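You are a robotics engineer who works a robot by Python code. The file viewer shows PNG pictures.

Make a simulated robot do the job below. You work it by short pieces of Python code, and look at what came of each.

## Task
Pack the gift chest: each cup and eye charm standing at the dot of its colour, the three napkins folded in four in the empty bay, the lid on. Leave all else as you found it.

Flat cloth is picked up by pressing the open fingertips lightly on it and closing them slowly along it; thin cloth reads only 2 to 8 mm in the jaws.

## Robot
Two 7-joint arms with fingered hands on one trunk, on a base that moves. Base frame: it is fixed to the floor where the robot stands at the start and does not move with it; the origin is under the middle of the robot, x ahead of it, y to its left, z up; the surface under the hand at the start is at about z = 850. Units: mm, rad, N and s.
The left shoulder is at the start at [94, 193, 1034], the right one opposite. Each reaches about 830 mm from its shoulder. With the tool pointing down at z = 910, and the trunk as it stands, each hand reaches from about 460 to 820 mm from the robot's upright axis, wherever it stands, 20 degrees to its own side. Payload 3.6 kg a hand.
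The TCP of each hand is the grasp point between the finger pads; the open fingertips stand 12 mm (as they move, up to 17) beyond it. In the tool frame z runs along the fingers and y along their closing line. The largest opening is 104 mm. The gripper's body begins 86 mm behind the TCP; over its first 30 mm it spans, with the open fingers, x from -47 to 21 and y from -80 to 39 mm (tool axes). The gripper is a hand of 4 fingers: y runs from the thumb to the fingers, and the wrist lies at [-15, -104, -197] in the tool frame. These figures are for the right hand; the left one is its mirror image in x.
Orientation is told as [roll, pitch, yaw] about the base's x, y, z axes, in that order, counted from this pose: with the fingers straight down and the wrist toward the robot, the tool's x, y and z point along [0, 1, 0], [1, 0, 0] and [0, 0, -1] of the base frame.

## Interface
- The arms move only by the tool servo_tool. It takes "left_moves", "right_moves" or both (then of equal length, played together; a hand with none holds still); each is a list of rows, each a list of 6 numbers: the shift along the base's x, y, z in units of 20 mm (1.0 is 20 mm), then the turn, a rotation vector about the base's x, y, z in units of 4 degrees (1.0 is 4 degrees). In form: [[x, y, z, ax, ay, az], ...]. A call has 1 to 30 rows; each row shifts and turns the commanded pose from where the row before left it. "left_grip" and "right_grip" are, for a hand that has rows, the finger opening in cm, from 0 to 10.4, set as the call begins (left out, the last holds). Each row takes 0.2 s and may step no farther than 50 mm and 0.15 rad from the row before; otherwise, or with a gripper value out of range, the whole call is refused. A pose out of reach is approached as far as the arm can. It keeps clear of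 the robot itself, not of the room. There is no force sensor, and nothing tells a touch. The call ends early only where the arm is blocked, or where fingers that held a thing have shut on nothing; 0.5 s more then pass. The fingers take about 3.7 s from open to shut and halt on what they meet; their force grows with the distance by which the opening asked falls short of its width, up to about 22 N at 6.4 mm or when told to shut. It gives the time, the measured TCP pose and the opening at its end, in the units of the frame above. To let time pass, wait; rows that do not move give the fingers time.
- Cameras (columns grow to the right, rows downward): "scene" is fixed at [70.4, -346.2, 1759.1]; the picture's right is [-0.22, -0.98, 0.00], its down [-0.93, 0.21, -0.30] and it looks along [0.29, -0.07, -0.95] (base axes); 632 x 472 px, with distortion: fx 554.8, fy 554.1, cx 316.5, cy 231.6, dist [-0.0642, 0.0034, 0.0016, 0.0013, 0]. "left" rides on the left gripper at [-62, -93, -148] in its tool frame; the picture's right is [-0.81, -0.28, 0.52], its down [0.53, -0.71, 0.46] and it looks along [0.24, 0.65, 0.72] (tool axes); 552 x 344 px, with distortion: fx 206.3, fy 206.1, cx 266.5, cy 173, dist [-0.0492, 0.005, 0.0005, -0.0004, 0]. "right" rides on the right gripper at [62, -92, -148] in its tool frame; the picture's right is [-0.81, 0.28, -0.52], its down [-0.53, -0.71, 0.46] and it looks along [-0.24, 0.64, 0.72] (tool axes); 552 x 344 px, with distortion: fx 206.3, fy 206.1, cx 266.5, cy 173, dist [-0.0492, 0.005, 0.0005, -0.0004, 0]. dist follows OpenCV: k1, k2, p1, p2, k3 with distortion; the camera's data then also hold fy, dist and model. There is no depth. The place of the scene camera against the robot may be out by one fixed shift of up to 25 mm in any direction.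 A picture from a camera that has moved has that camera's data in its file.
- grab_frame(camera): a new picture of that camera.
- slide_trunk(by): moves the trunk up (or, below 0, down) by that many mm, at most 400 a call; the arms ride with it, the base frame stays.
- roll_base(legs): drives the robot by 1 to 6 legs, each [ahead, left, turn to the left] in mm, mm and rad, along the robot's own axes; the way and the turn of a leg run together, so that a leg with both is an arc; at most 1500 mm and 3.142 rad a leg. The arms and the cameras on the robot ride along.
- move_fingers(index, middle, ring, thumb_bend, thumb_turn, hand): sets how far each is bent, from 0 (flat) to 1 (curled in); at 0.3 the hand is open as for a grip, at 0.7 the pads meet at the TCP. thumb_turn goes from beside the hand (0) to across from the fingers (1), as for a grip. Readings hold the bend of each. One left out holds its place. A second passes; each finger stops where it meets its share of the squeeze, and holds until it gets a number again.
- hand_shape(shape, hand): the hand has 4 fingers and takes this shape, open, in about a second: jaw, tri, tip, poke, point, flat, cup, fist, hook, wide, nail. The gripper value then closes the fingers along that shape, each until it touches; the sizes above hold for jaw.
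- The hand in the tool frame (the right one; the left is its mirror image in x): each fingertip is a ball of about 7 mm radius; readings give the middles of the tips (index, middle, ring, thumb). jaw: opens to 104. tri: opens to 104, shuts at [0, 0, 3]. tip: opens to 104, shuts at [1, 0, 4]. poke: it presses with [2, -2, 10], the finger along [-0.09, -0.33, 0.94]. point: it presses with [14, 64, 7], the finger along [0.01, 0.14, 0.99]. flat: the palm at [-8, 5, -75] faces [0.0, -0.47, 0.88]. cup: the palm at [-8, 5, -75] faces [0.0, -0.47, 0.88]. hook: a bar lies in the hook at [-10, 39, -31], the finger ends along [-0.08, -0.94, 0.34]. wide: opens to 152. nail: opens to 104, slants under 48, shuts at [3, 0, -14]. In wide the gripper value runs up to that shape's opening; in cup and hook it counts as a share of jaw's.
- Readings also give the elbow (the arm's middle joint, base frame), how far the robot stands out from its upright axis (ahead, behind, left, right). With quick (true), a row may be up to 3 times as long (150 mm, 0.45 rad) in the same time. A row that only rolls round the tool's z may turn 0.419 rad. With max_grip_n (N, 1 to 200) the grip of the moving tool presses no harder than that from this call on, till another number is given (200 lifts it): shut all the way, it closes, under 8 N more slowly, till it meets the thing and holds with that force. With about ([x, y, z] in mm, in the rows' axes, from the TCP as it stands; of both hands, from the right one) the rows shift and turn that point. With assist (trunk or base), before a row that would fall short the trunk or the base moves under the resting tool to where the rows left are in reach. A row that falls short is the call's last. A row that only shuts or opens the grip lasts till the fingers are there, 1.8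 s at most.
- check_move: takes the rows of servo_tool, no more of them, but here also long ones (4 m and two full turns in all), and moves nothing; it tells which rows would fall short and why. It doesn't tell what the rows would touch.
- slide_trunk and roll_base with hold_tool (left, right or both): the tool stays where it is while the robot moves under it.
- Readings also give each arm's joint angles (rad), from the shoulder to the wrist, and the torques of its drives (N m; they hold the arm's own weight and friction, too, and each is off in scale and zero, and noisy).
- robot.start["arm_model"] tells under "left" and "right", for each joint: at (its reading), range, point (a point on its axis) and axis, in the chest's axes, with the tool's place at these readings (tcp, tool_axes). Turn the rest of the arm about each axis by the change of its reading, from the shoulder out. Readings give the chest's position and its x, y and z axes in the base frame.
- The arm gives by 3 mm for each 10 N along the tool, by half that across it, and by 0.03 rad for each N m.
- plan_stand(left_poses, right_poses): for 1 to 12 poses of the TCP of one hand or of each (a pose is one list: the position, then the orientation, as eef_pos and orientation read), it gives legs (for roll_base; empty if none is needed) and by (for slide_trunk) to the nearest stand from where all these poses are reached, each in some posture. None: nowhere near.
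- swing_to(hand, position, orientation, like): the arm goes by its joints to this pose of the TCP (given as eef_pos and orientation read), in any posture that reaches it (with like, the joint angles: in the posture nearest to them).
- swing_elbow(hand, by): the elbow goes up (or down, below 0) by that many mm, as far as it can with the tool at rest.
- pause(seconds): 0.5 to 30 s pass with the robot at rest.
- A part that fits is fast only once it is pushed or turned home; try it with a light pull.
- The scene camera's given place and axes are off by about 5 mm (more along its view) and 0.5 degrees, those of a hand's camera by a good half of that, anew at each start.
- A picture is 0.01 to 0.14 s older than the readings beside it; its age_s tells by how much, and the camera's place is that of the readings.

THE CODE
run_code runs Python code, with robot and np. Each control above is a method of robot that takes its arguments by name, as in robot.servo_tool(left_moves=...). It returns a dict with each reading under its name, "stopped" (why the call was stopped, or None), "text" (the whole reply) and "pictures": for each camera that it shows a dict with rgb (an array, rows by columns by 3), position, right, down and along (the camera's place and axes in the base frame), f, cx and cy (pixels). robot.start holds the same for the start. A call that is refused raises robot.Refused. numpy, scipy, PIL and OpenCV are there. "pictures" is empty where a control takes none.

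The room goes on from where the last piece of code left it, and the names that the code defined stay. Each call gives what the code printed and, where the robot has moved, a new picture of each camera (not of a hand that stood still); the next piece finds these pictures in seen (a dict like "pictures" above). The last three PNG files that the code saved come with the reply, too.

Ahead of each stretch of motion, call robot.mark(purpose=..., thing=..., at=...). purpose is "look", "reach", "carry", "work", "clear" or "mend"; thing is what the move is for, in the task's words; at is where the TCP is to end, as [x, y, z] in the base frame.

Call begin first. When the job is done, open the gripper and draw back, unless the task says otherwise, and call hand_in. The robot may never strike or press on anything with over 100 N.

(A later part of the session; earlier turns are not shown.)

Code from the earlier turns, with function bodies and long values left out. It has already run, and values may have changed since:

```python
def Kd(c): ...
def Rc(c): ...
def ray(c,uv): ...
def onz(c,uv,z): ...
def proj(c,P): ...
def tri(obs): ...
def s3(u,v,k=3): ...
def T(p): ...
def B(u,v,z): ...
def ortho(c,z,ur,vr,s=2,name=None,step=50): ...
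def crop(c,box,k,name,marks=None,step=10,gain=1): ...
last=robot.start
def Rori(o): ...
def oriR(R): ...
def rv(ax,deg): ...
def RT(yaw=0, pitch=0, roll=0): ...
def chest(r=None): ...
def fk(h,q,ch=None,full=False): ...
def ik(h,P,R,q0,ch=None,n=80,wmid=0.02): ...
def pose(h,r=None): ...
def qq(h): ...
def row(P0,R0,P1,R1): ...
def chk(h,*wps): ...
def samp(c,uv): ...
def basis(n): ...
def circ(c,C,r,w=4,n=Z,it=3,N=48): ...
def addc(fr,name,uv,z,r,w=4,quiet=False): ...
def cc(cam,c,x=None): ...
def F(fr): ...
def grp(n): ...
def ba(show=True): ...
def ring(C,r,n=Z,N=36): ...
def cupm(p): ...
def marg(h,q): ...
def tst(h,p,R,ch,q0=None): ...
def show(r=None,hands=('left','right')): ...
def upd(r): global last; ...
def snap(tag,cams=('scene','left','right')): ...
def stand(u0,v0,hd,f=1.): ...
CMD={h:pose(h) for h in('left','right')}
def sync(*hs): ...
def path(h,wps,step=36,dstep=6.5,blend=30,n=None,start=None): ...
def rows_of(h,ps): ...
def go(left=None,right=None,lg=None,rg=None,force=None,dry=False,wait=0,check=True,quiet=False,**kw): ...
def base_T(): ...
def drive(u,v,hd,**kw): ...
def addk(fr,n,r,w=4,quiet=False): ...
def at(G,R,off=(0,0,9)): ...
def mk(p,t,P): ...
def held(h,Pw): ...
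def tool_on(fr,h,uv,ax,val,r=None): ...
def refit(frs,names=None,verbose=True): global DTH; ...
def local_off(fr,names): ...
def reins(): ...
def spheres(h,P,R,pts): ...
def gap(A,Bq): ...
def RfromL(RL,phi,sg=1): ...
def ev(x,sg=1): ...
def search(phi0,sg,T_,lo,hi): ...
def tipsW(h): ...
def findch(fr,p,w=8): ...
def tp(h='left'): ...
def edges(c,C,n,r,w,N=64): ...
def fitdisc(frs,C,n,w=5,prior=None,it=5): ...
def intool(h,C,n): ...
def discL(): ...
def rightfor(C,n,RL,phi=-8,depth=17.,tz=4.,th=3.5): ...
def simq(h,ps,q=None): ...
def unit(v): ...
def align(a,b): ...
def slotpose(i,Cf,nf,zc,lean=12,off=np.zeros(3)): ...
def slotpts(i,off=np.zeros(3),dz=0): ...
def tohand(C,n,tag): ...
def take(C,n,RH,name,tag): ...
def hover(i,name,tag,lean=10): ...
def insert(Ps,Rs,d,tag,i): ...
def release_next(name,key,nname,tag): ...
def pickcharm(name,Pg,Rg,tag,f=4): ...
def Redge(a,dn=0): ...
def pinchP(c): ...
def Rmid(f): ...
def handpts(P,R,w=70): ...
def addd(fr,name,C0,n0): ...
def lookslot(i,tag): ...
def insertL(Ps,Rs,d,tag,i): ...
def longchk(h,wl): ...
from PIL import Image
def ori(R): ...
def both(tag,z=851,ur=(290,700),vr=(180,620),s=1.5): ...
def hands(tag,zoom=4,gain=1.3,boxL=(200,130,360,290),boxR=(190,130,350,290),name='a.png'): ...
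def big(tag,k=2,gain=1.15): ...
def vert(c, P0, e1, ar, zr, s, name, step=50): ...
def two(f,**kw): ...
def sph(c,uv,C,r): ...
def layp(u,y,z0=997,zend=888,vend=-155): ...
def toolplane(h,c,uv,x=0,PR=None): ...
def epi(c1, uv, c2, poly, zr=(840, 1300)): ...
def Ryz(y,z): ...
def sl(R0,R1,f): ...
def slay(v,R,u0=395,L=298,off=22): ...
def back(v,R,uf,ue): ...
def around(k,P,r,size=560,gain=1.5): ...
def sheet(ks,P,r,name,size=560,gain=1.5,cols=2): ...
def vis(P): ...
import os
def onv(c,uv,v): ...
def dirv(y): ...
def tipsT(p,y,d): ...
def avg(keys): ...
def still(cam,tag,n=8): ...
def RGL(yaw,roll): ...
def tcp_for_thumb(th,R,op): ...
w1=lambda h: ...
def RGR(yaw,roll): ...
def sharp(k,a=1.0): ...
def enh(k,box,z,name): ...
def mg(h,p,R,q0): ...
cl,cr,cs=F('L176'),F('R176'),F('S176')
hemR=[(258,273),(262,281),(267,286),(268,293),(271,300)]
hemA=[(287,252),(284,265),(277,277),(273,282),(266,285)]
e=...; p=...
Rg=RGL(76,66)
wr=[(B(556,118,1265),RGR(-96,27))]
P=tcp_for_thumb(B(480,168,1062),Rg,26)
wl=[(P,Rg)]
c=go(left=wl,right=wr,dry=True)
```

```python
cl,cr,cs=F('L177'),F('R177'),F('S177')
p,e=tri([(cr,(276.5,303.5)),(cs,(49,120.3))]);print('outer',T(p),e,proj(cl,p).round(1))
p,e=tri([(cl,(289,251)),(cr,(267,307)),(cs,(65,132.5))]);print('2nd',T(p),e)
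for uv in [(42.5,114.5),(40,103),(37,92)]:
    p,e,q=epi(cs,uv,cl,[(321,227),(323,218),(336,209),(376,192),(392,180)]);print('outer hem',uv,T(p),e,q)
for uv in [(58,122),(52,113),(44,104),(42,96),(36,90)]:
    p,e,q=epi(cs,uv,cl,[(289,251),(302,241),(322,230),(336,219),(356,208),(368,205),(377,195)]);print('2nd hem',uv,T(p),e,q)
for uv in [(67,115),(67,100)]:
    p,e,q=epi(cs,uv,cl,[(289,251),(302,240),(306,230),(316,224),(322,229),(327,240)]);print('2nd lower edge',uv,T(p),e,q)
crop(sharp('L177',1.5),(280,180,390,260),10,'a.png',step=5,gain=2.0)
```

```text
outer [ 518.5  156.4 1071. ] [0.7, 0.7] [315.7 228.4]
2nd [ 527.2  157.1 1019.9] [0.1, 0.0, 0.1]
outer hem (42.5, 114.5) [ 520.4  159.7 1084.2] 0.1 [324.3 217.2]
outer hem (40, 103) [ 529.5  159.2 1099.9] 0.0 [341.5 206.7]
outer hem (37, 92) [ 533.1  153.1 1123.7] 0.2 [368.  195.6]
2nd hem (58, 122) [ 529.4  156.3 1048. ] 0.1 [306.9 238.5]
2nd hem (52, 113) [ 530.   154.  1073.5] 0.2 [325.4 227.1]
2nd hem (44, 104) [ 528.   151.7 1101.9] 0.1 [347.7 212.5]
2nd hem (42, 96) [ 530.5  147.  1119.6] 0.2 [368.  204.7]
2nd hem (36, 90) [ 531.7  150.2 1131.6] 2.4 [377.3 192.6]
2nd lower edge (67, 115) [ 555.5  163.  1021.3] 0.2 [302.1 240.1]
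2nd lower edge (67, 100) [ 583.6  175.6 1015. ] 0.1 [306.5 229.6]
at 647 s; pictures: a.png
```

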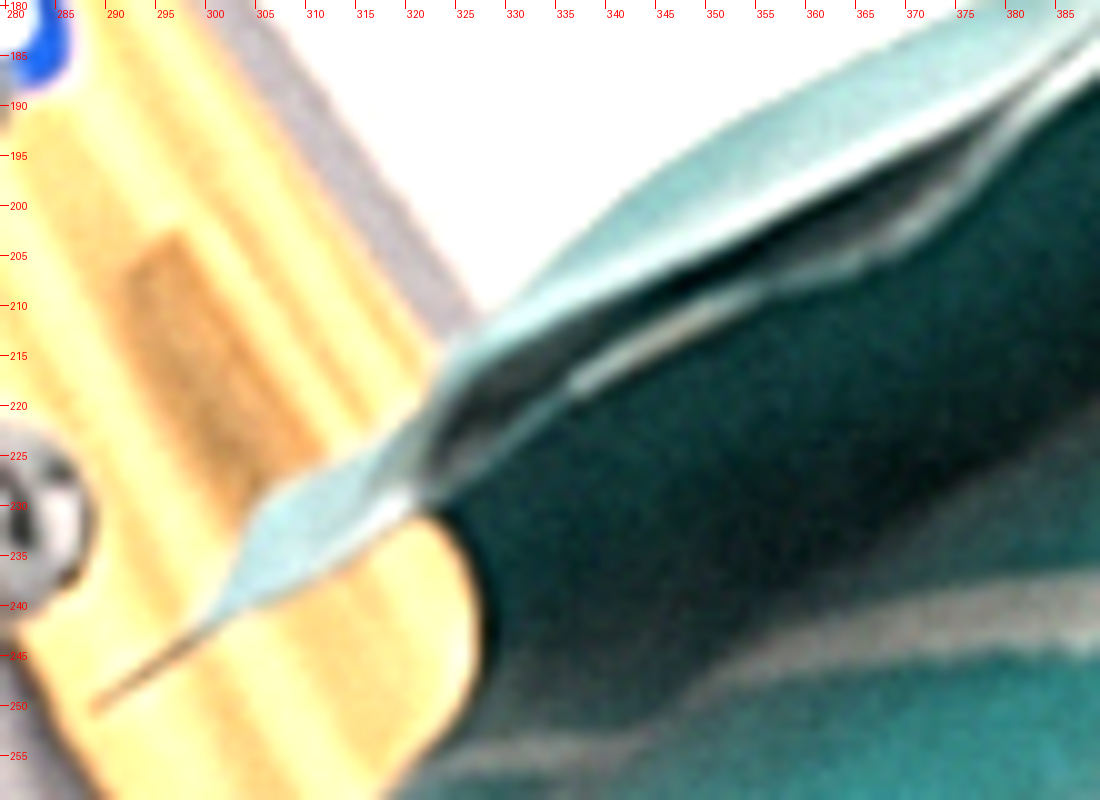

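```python
w=[(tcp_for_thumb(B(510,171,1046),Rg,26),Rg,14),(tcp_for_thumb(B(537,170,1044),Rg,26),Rg,12),(tcp_for_thumb(B(542,140,1044),Rg,26),Rg,10)]
mk('reach','teal napkin',w[-1][0])
go(left=w,blend=8,wait=1)
print(still('right','178',4),still('left','178',4),still('scene','178',4))
crop(sharp('L178'),(230,140,400,300),6,'a.png',step=10,gain=1.8)
crop(sharp('R178',.5),(200,240,330,344),7,'b.png',step=10,gain=1.3)
crop(sharp('S178',.5),(0,60,140,175),7,'c.png',step=10,gain=1.9)
```

```text
left T [ 545.4  160.4 1045.8] err [ 1.1 -0.2  0.6] [-0.1  0.1 -0.2] w 24.8 t 648.8
9.678602316273759 4.023611077393643 1.6466927154515603
at 649 s; pictures: scene, left, a.png, b.png, c.png
```

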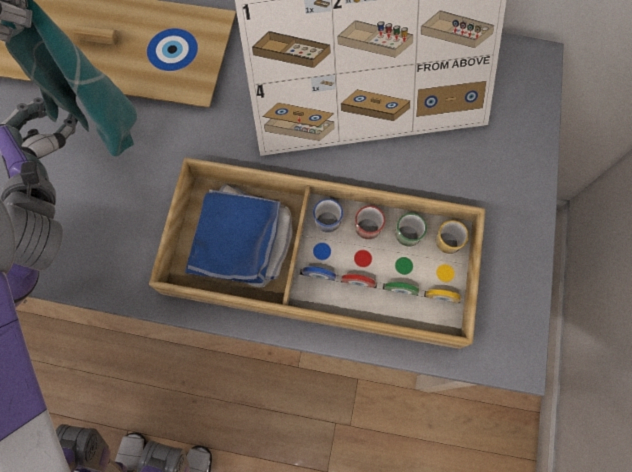

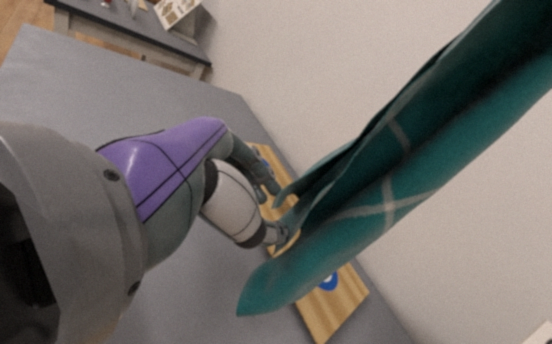

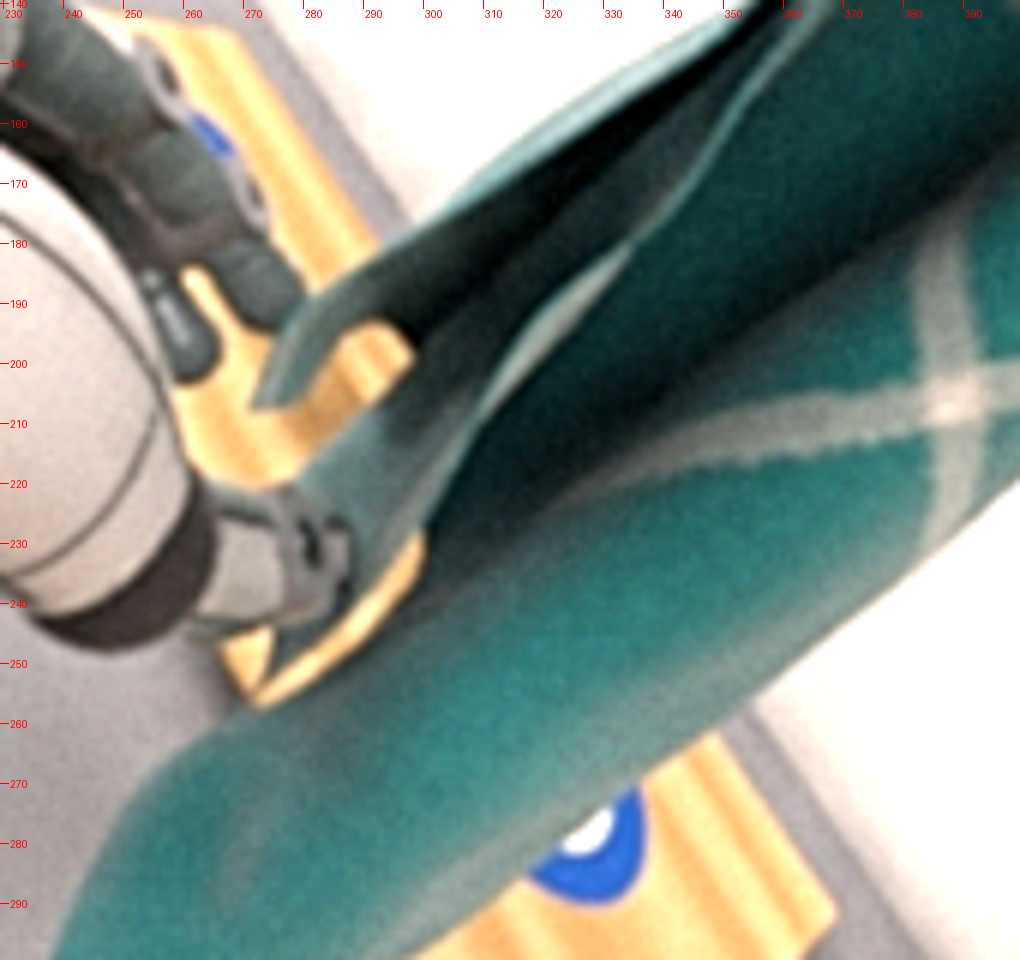

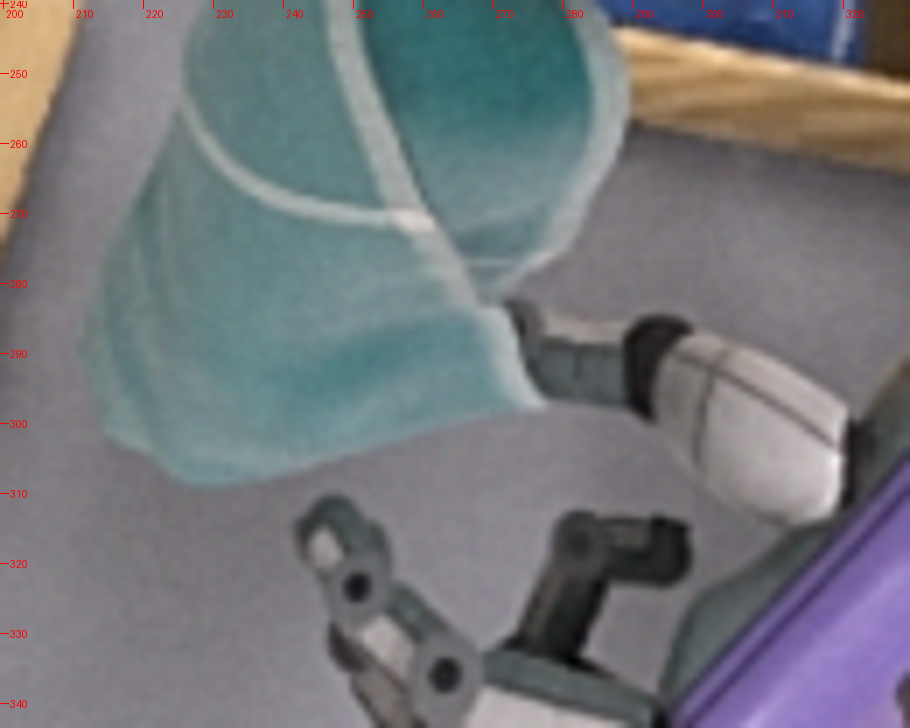

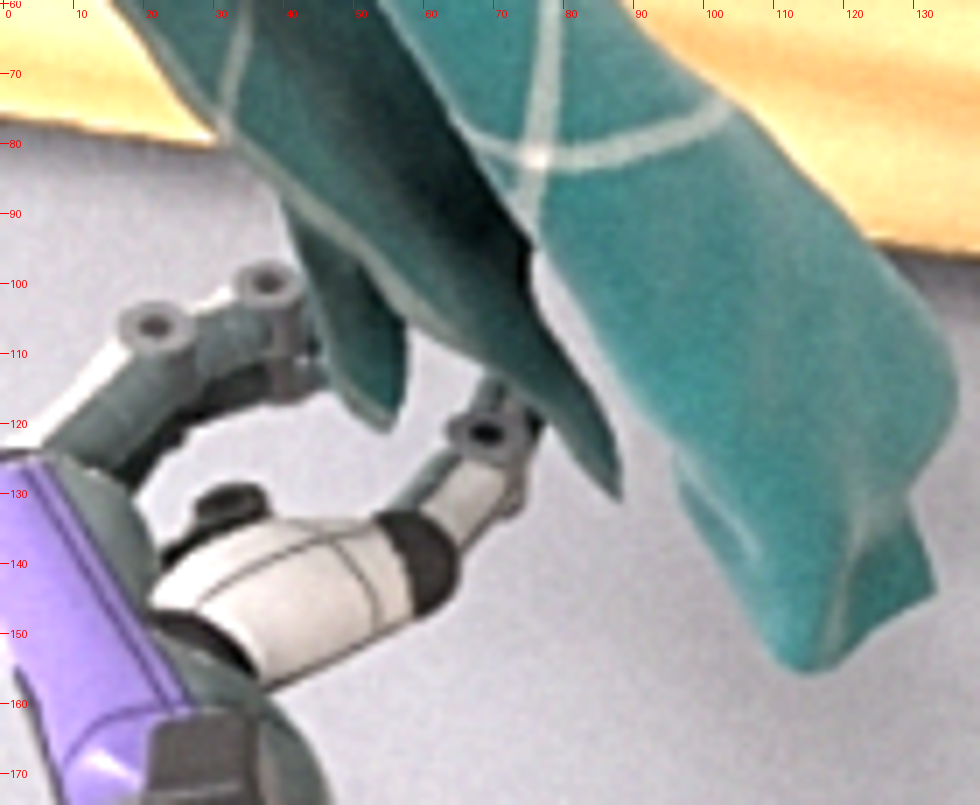

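```python
w=[(tcp_for_thumb(B(541,136,1084),Rg,26),Rg,11)]
mk('reach','teal napkin',w[-1][0])
go(left=w)
print(still('right','179',3),still('left','179',4),still('scene','179',3))
crop(sharp('L179'),(230,140,400,300),6,'a.png',step=10,gain=1.8)
crop(sharp('S179',.5),(0,60,140,175),7,'c.png',step=10,gain=1.9)
```

```text
left T [ 545.1  156.  1085.9] err [ 1.8 -0.5  0.7] [-0.1  0.2 -0.3] w 24.8 t 650.2
2.8211054636393755 3.796032516298807 1.4902013327035857
at 651 s; pictures: scene, left, a.png, c.png
```

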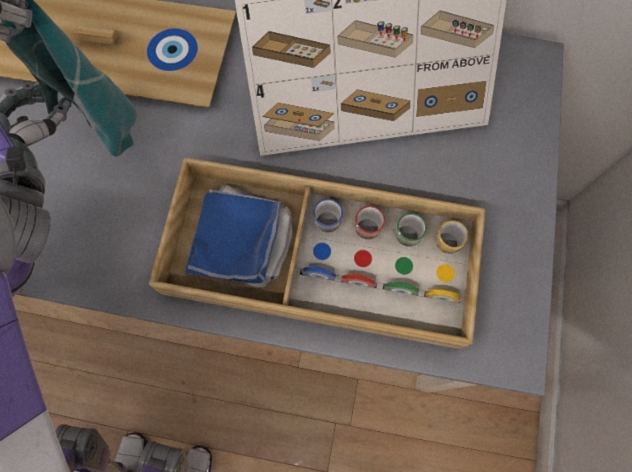

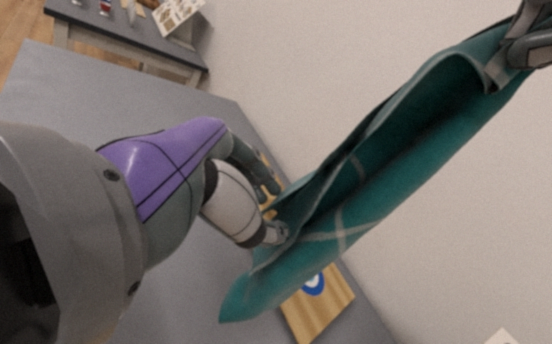

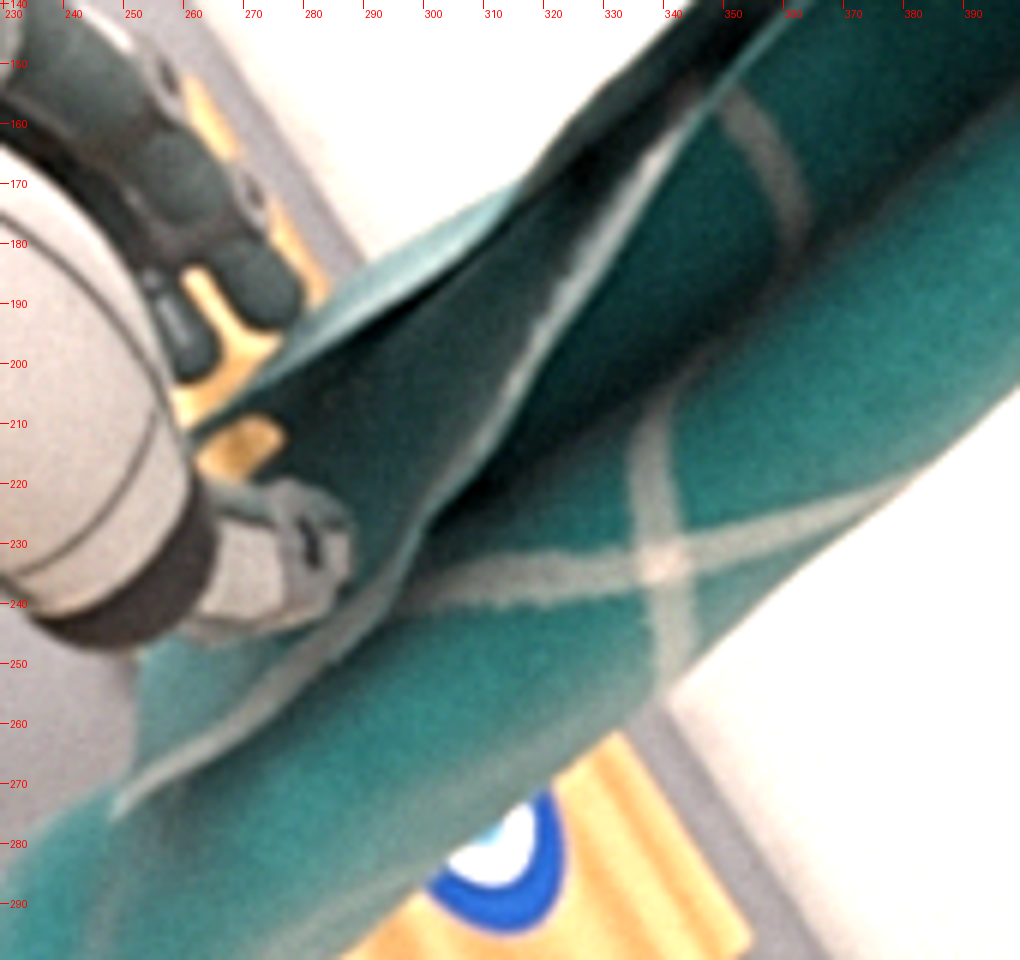

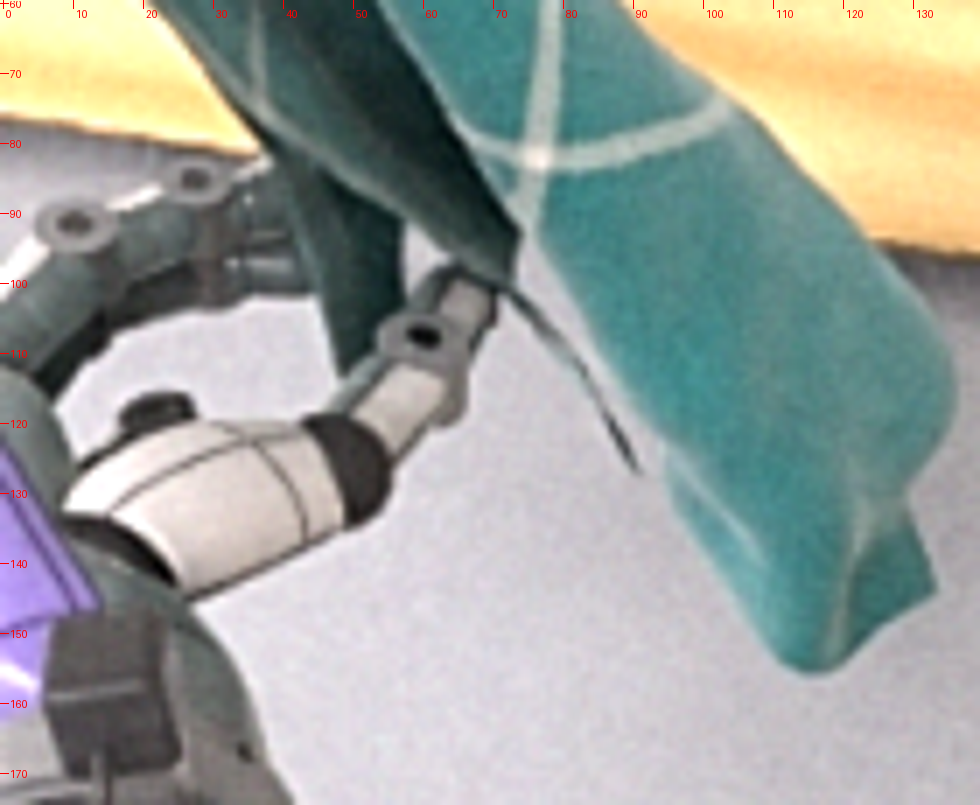

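```python
mk('work','teal napkin',B(530,215,1100))
go(left=[(CMD['left'][0]+B(0,-3,1),Rg,2)],lg=0,force=18,wait=4)
print(last['left_fingertips'])
go(left=[(B(530,215,1105),RGL(58,58),16)],right=[(B(548,122,1258),RGR(-75,22))])
print(last['left_fingertips'],last['right_fingertips'])
still('right','180',3);still('left','180',3);big('180')
```

```text
left T [ 544.5  154.  1087.1] err [1.2 0.5 0.9] [-0.1  0.2 -0.3] w 0.0 t 653.7
[[-9.6, 0.6, 2.8], [7.3, 2.6, 4.8], [26.0, -4.7, -65.6], [0.8, -4.3, 2.7]]
left T [ 531.1  215.5 1105.7] err [1.1 0.5 0.7] [-0.2 -0.1 -0.1] w 0.0 t 655.5
right T [ 549.   121.5 1257.6] err [ 1.  -0.5 -0.4] [0.  0.1 0. ] w 0.0 t 655.5
[[-11.2, -1.0, 3.0], [8.3, 3.8, 4.6], [26.0, -4.7, -65.6], [1.8, -5.7, 2.9]] [[7.3, -1.2, 3.4], [-8.2, 1.3, 3.9], [-24.4, -4.1, -65.7], [-0.8, -5.1, 2.4]]
at 656 s; pictures: scene, right, left, a.png, b.png
```

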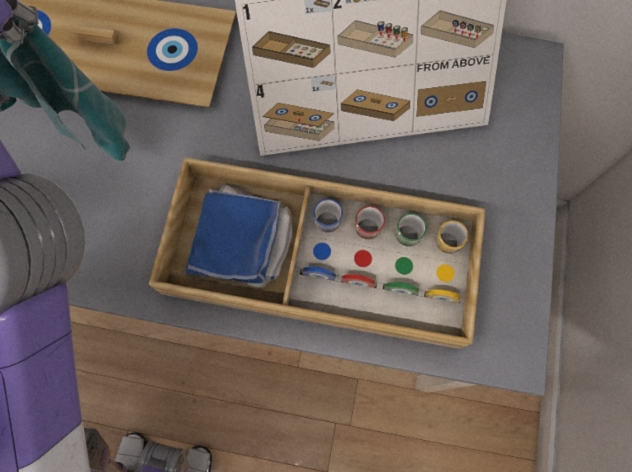

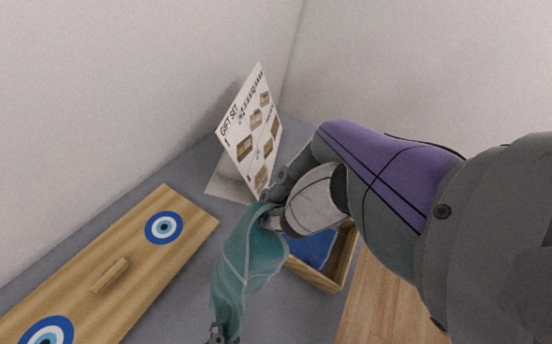

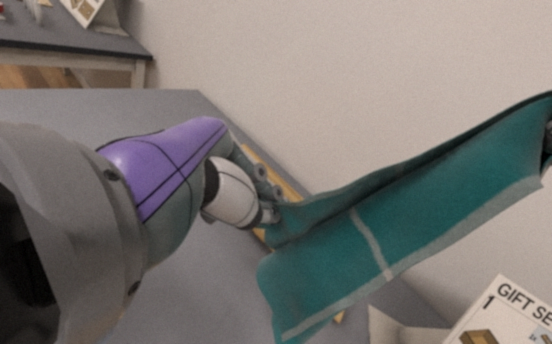

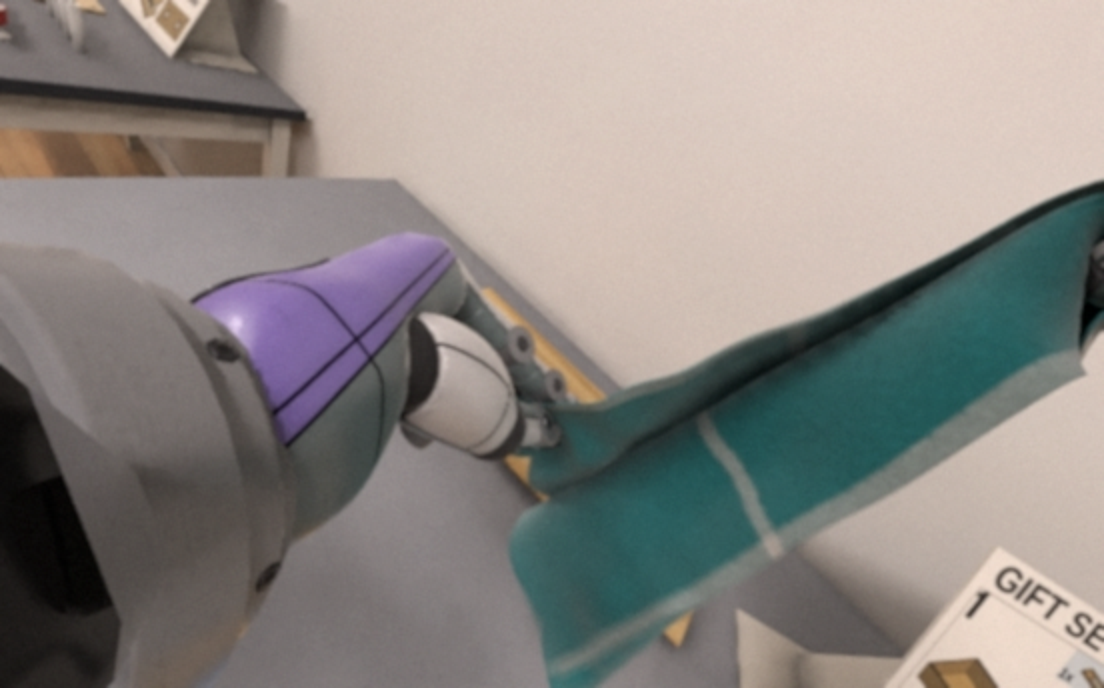

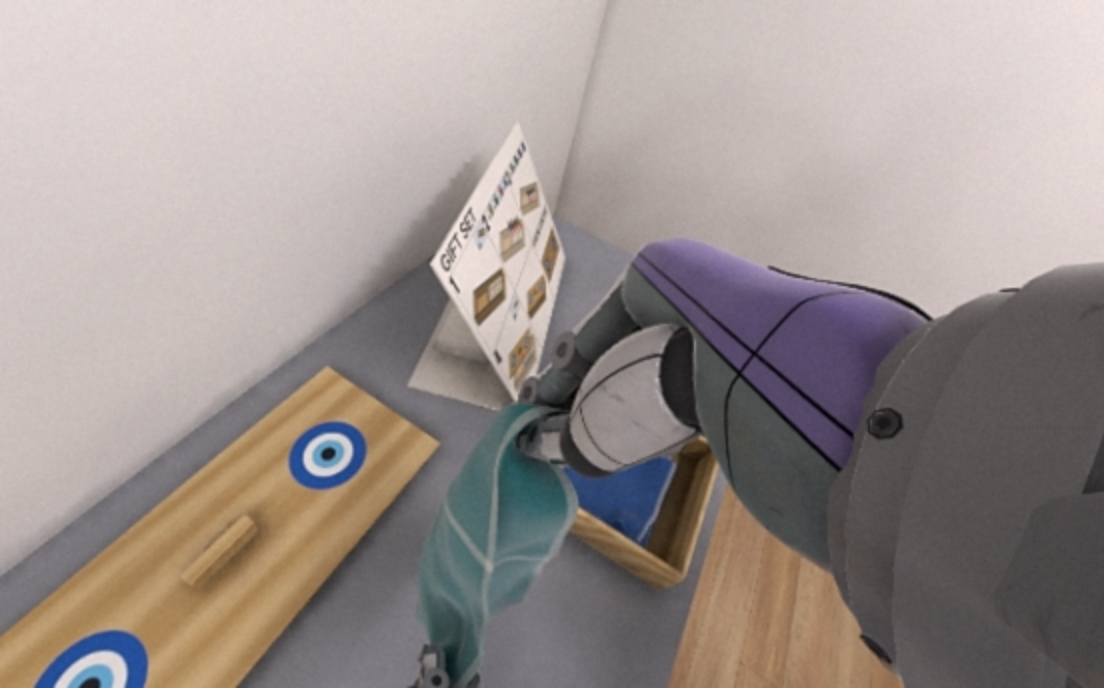

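```python
wl=[(B(505,300,1135),RGL(22,38)),(B(450,355,1160),RGL(0,14)),(B(395,372,1170),RT(-5))]
wr=[(B(505,135,1225),RGR(-42,12)),(B(450,148,1190),RT(-15,0)),(B(395,152,1170),RT(0))]
print(simq('left',path('left',wl))[-1],simq('right',path('right',wr))[-1])
pl,pr=path('left',wl,n=20),path('right',wr,n=20);print([round(float(np.linalg.norm(a[0]-b[0]))) for a,b in zip(pl,pr)])
c=go(left=wl,right=wr,n=20,dry=True)
if 'would fall short' not in c['text']:
    mk('work','teal napkin',B(395,372,1170))
    go(left=wl,right=wr,n=20,wait=3);show()
    still('right','181',3);still('left','181',3);big('181')
```

```text
([1.84, 1.15, -0.79, 2.17, 1.38, -1.71, 0.81], np.float64(0.0), [156.0, 595.0, 1207.0]) ([2.44, 0.37, -1.5, 1.98, 1.4, -1.65, 1.61], np.float64(0.0), [286.0, -151.0, 1342.0])
[179, 177, 176, 176, 176, 178, 179, 182, 185, 187, 189, 192, 195, 199, 203, 208, 211, 215, 218, 220]
20 rows: every row is in reach
left fingertips at the last pose, as now bent (base frame): [[506.0, 175.0, 1168.0], [519.0, 190.0, 1167.0], [520.0, 209.0, 1237.0], [508.0, 188.0, 1168.0]]
right fingertips at the last pose, as now bent (base frame): [[426.0, -10.0, 1166.0], [421.0, -26.0, 1165.0], [410.0, -39.0, 1235.0], [418.0, -16.0, 1166.0]]
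left T [ 396.7  372.3 1170.6] err [1.7 0.3 0.6] [-0.1 -0.1 -0. ] w 0.0 t 662.3
right T [ 395.5  152.5 1169.6] err [ 0.5  0.5 -0.4] [-0.3  0.3  0.2] w 0.0 t 662.3
t 662.3 stopped None
left T [ 396.7  372.3 1170.6] rpyT [-0.  -0.1 -5. ] w 0.0 tri q [1.712, 1.084, -0.621, 2.168, 1.328, -1.803, 0.78] elbT [ 170.3  585.8 1188. ]
   bend [0.7, 0.71, 1.0, 0.7, 1.0] tips [[-11.2, -1.0, 3.0], [8.1, 3.4, 3.9], [26.0, -4.7, -65.6], [0.3, -3.6, 2.9]]
right T [ 395.5  152.5 1169.6] rpyT [-0.4  0.2  0.2] w 0.0 tri q [2.552, 0.365, -1.614, 1.974, 1.468, -1.541, 1.611] elbT [ 272.1 -150.3 1368. ]
   bend [0.71, 0.71, 1.0, 0.7, 1.0] tips [[7.3, -1.2, 3.4], [-8.2, 1.3, 3.9], [-24.4, -4.1, -65.7], [-2.2, -5.4, 3.1]]
at 663 s; pictures: scene, right, left, a.png, b.png
```

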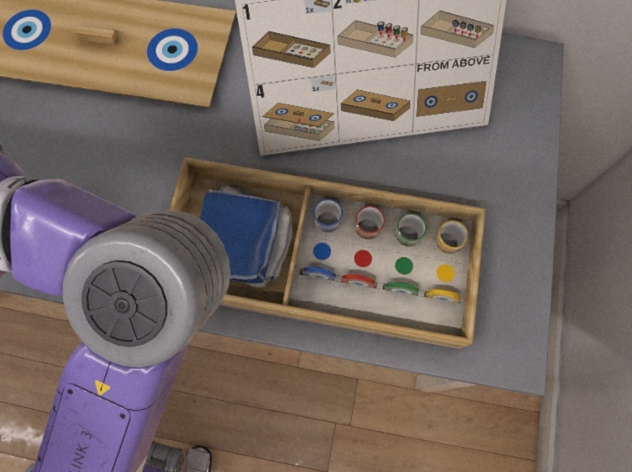

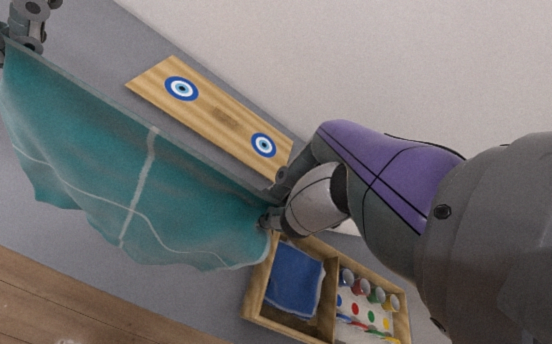

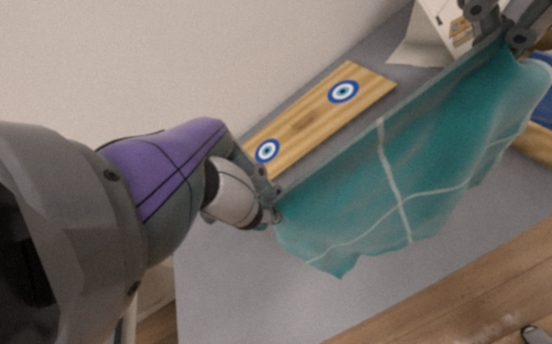

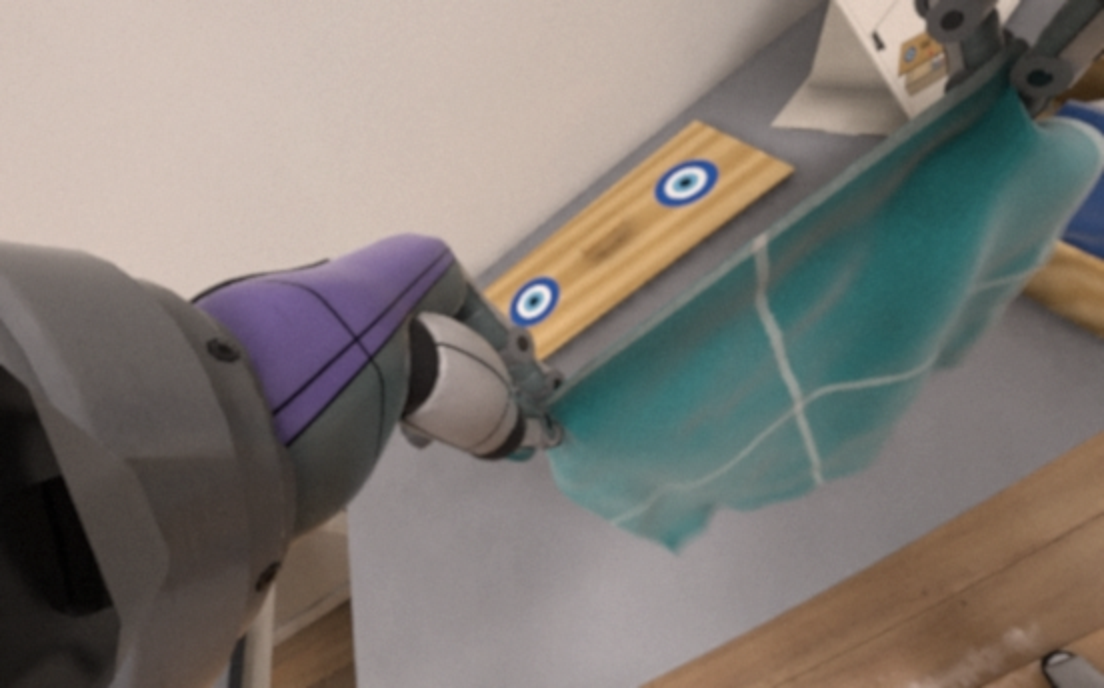

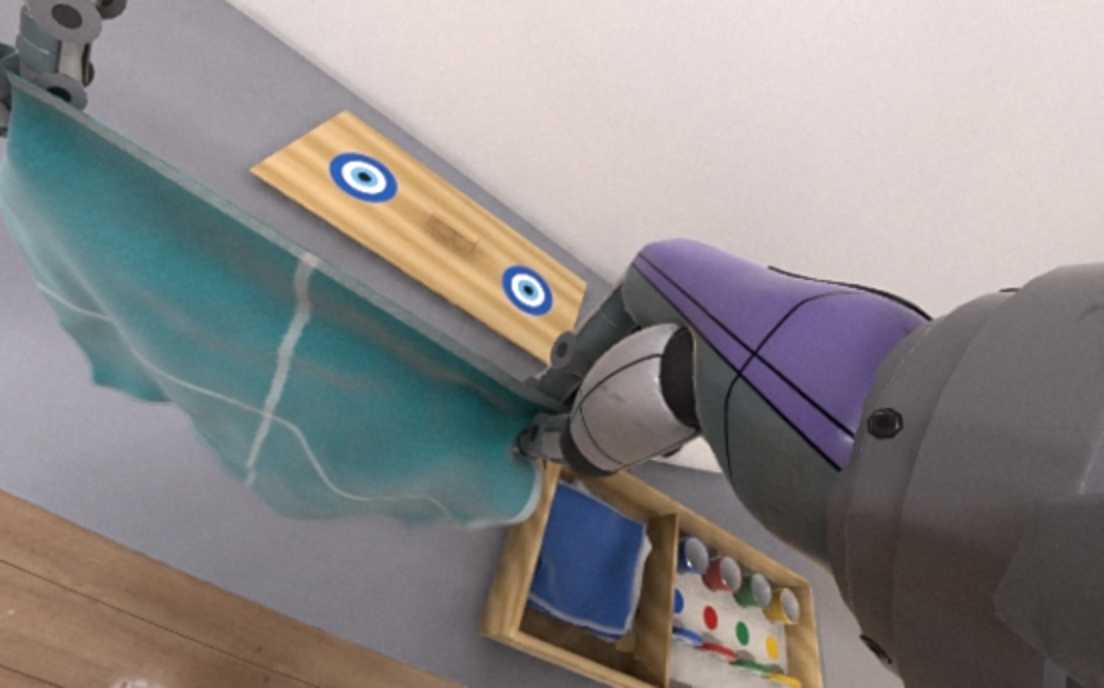

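```python
print(still('right','182',5),still('left','182',5))
cl,cr=F('L182'),F('R182')
crop(sharp('L182'),(260,40,552,290),4,'a.png',step=10,gain=1.3)
crop(sharp('R182',.5),(0,30,300,280),4,'b.png',step=10,gain=1.2)
for nm,a,b in [('bot mid',(410,243),(124,243)),('bot left',(338,277),(47,192)),('cross',(399,203),(134,208)),('top mid',(381,120),(155,129)),('left stripe end',(306,262),(19,143)),('right stripe end',(520,136),(226,260))]:
    p,e=tri([(cl,a),(cr,b)]);print(nm,T(p),e)
```

```text
4.1202872728825675 3.414379813645649
bot mid [364.6 263.7 896.1] [2.9, 3.0]
bot left [374.6 396.9 915.5] [3.9, 4.9]
cross [ 381.5  262.3 1044.7] [1.2, 1.2]
top mid [ 391.   260.9 1190.8] [0.5, 0.6]
left stripe end [ 385.5  403.8 1033.6] [1.8, 2.4]
right stripe end [ 362.5  145.9 1084.1] [5.3, 4.3]
at 665 s; pictures: a.png, b.png
```

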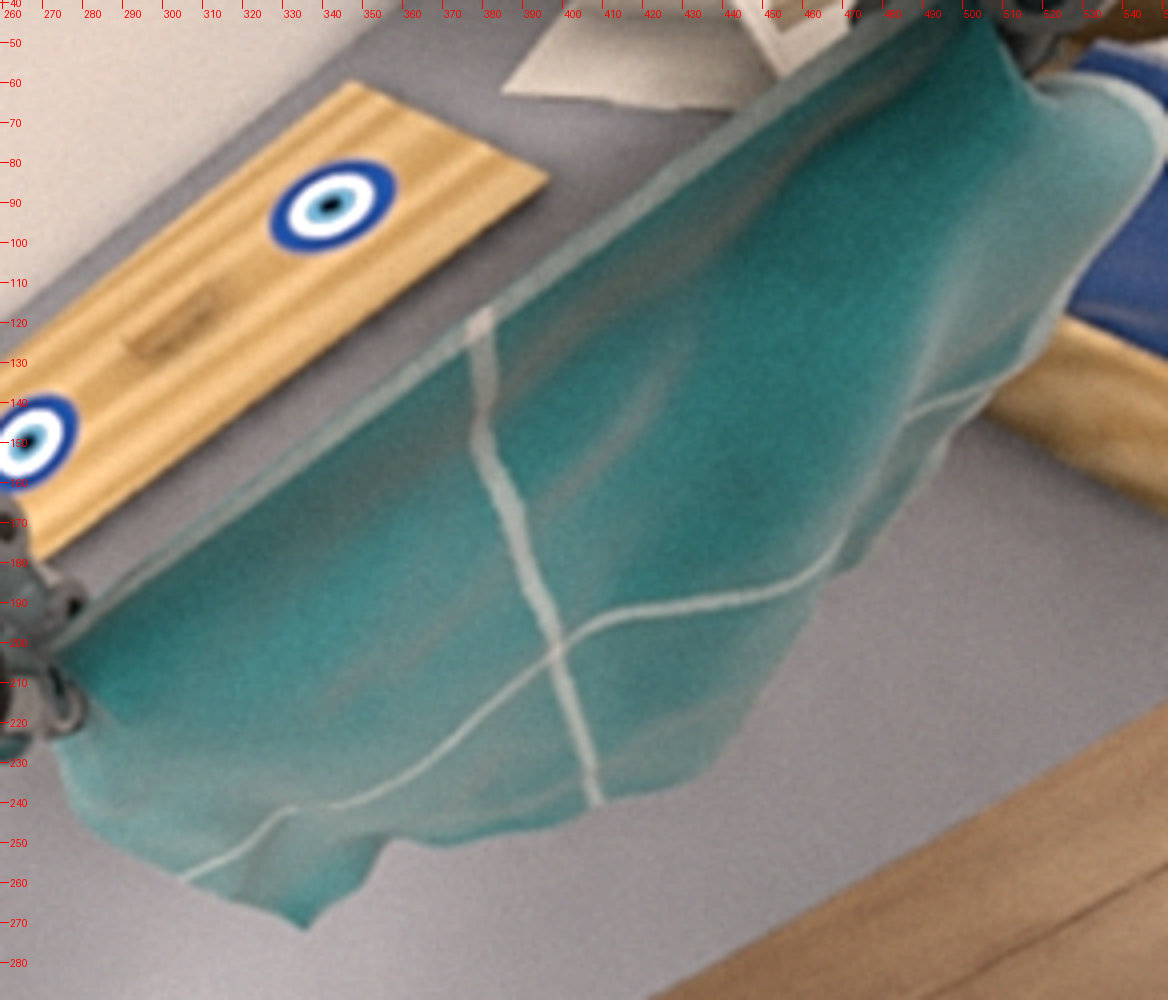

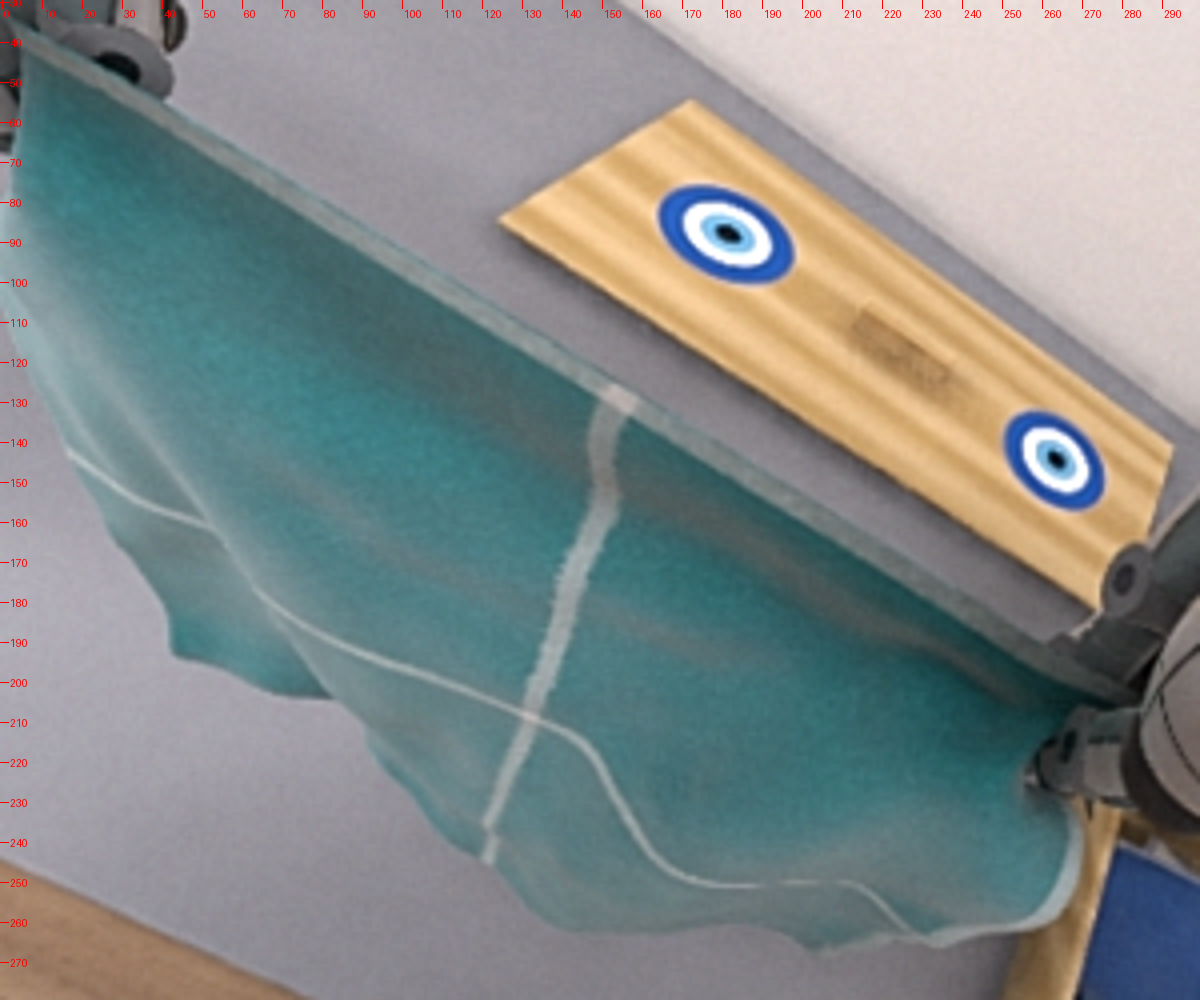

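```python
vv={'left':372,'right':152};RR={'left':RT(-5),'right':RT(0)}
mk('work','teal napkin',B(578,372,972))
two(lambda h:[(B(358,vv[h],1134),RR[h],18),(B(364,vv[h],1114),RR[h],12),(B(402,vv[h],1096),RR[h],16),(B(490,vv[h],1038),RR[h],20),(B(578,vv[h],972),RR[h],20)],blend=18,wait=1)
print(still('left','183',2),still('right','183',2));snap('183',('scene',));big('183')
ortho(F('R183'),852,(340,640),(80,440),1.9,'c.png');ortho(F('L183'),852,(340,640),(80,440),1.9,'d.png')
Image.fromarray(np.hstack([np.array(Image.open('d.png')),np.array(Image.open('c.png'))])).save('c.png');os.remove('d.png')
```

```text
left T [579.4 371.6 972.7] err [ 1.4 -0.4  0.7] [ 0.  0. -0.] w 0.0 t 669.2
right T [577.7 152.  971.4] err [-0.3  0.  -0.6] [0.  0.1 0.1] w 0.0 t 669.2
2.228414468879901 2.005364565779126
at 669 s; pictures: scene, right, left, a.png, b.png, c.png
```

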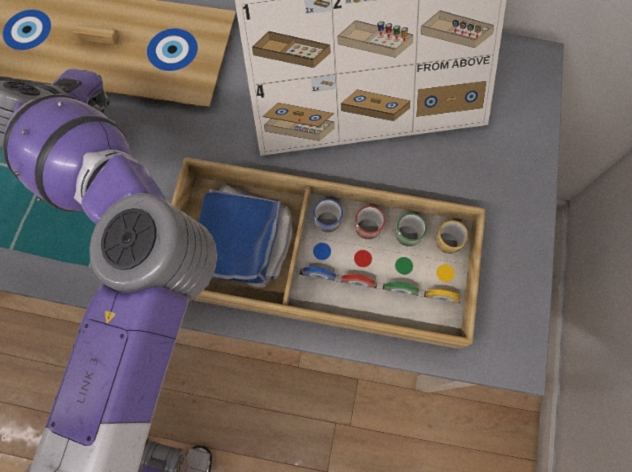

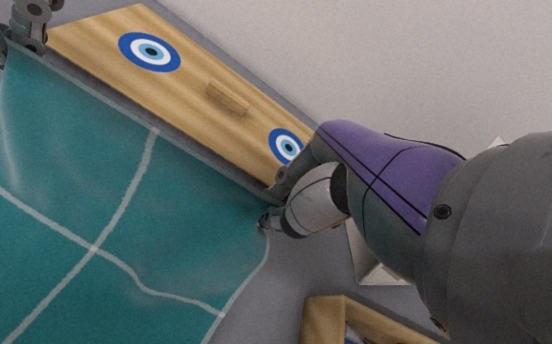

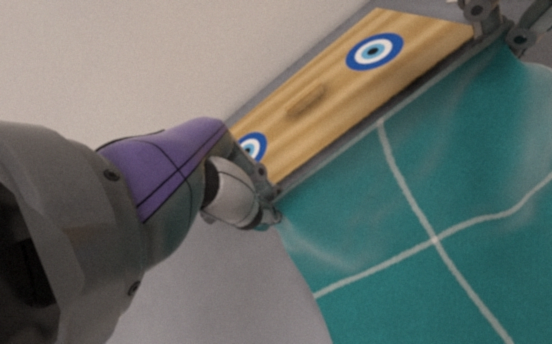

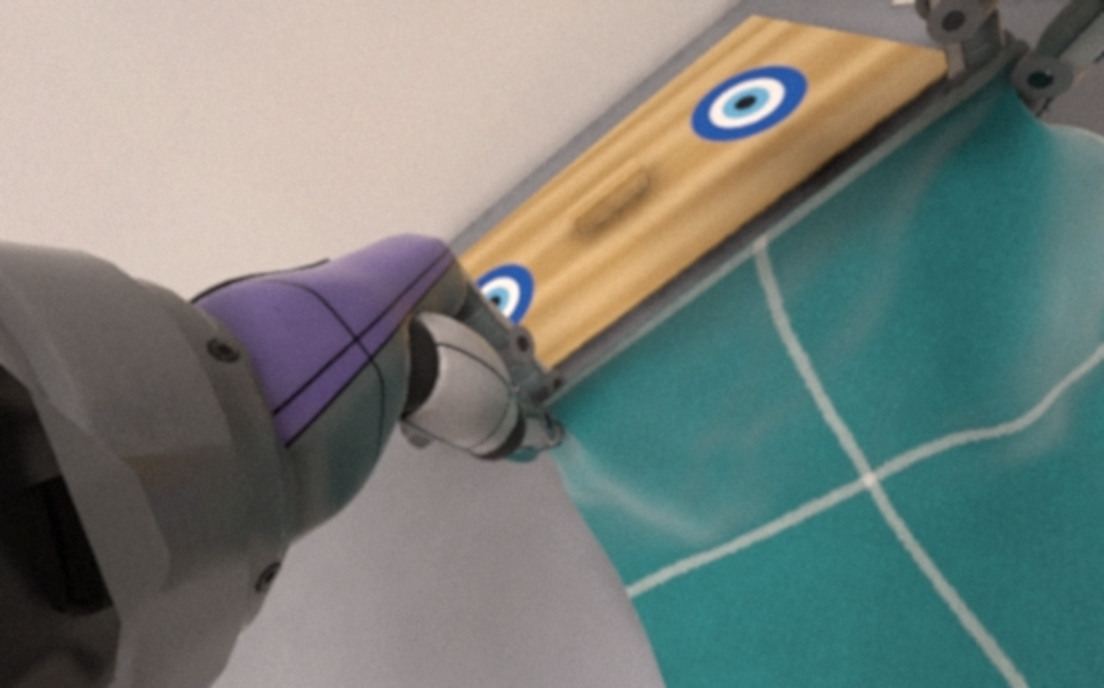

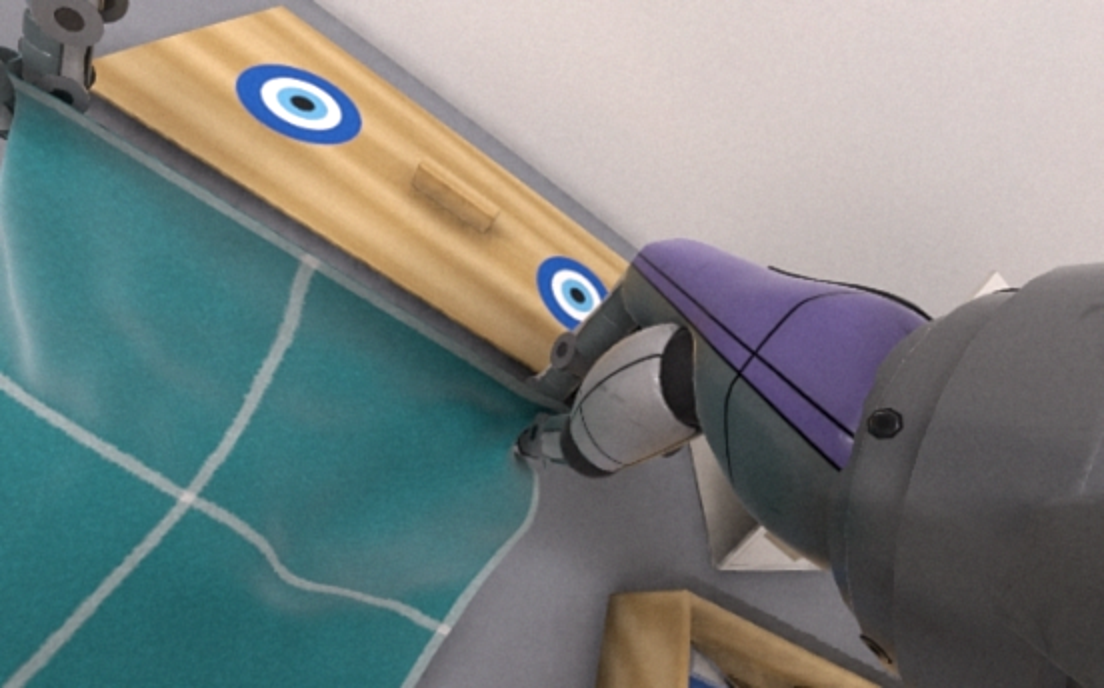

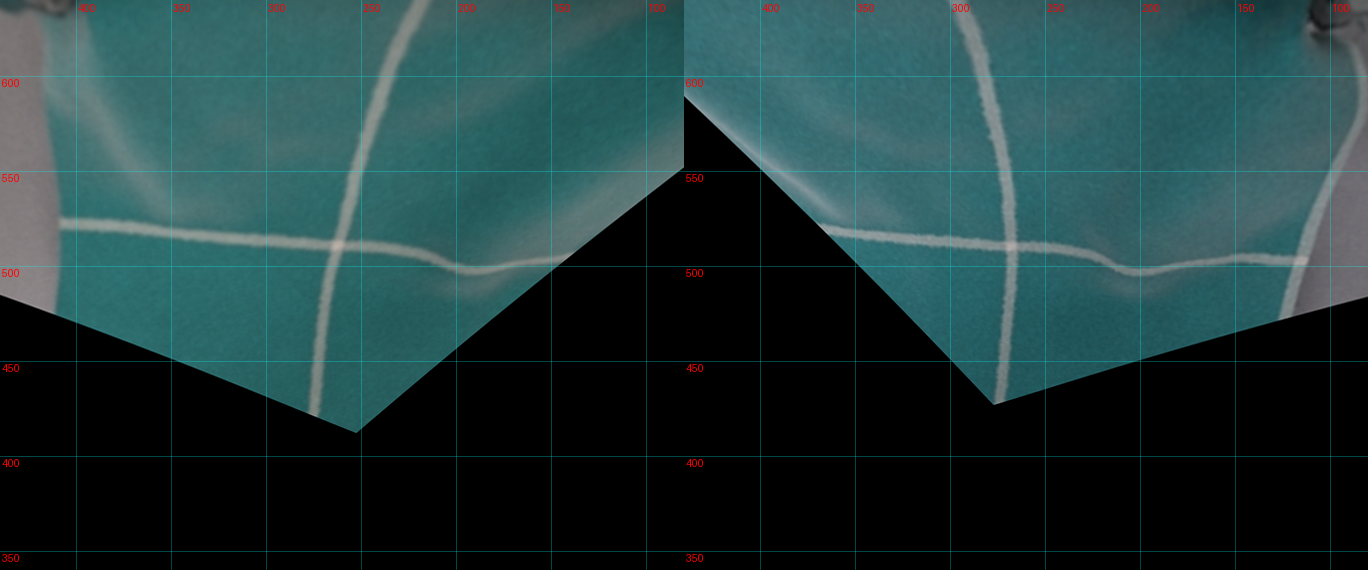

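```python
du={'left':7,'right':-7};v0={'left':372,'right':152};v1={'left':389,'right':169.5}
yw={'left':-8,'right':-2}
def bk(h):
    o=[]
    for u,z,f,p,st in [(543,968,.25,0,14),(490,948,.5,6,18),(432,902,.85,20,16),(400,877,1,30,10)]:
        o.append((B(u+du[h]*min(1,f*2),v0[h]+(v1[h]-v0[h])*f,z),RT(yw[h],p),st))
    return o
mk('work','teal napkin',B(407,389,877))
two(bk,blend=14,wait=1)
print(still('left','184',2),still('right','184',2));snap('184',('scene',));big('184')
ortho(F('R184'),854,(320,560),(90,450),1.9,'c.png');ortho(F('L184'),854,(320,560),(90,450),1.9,'d.png')
Image.fromarray(np.hstack([np.array(Image.open('d.png')),np.array(Image.open('c.png'))])).save('c.png');os.remove('d.png')
```

```text
left T [408.1 388.3 877.4] err [ 1.1 -0.7  0.4] [-0.1  0.3  0. ] w 0.0 t 673.1
right T [393.2 169.3 876.7] err [ 0.2 -0.2 -0.3] [ 0.1  0.2 -0.2] w 0.0 t 673.1
1.0075825398831593 4.733998462251432
at 673 s; pictures: scene, right, left, a.png, b.png, c.png
```

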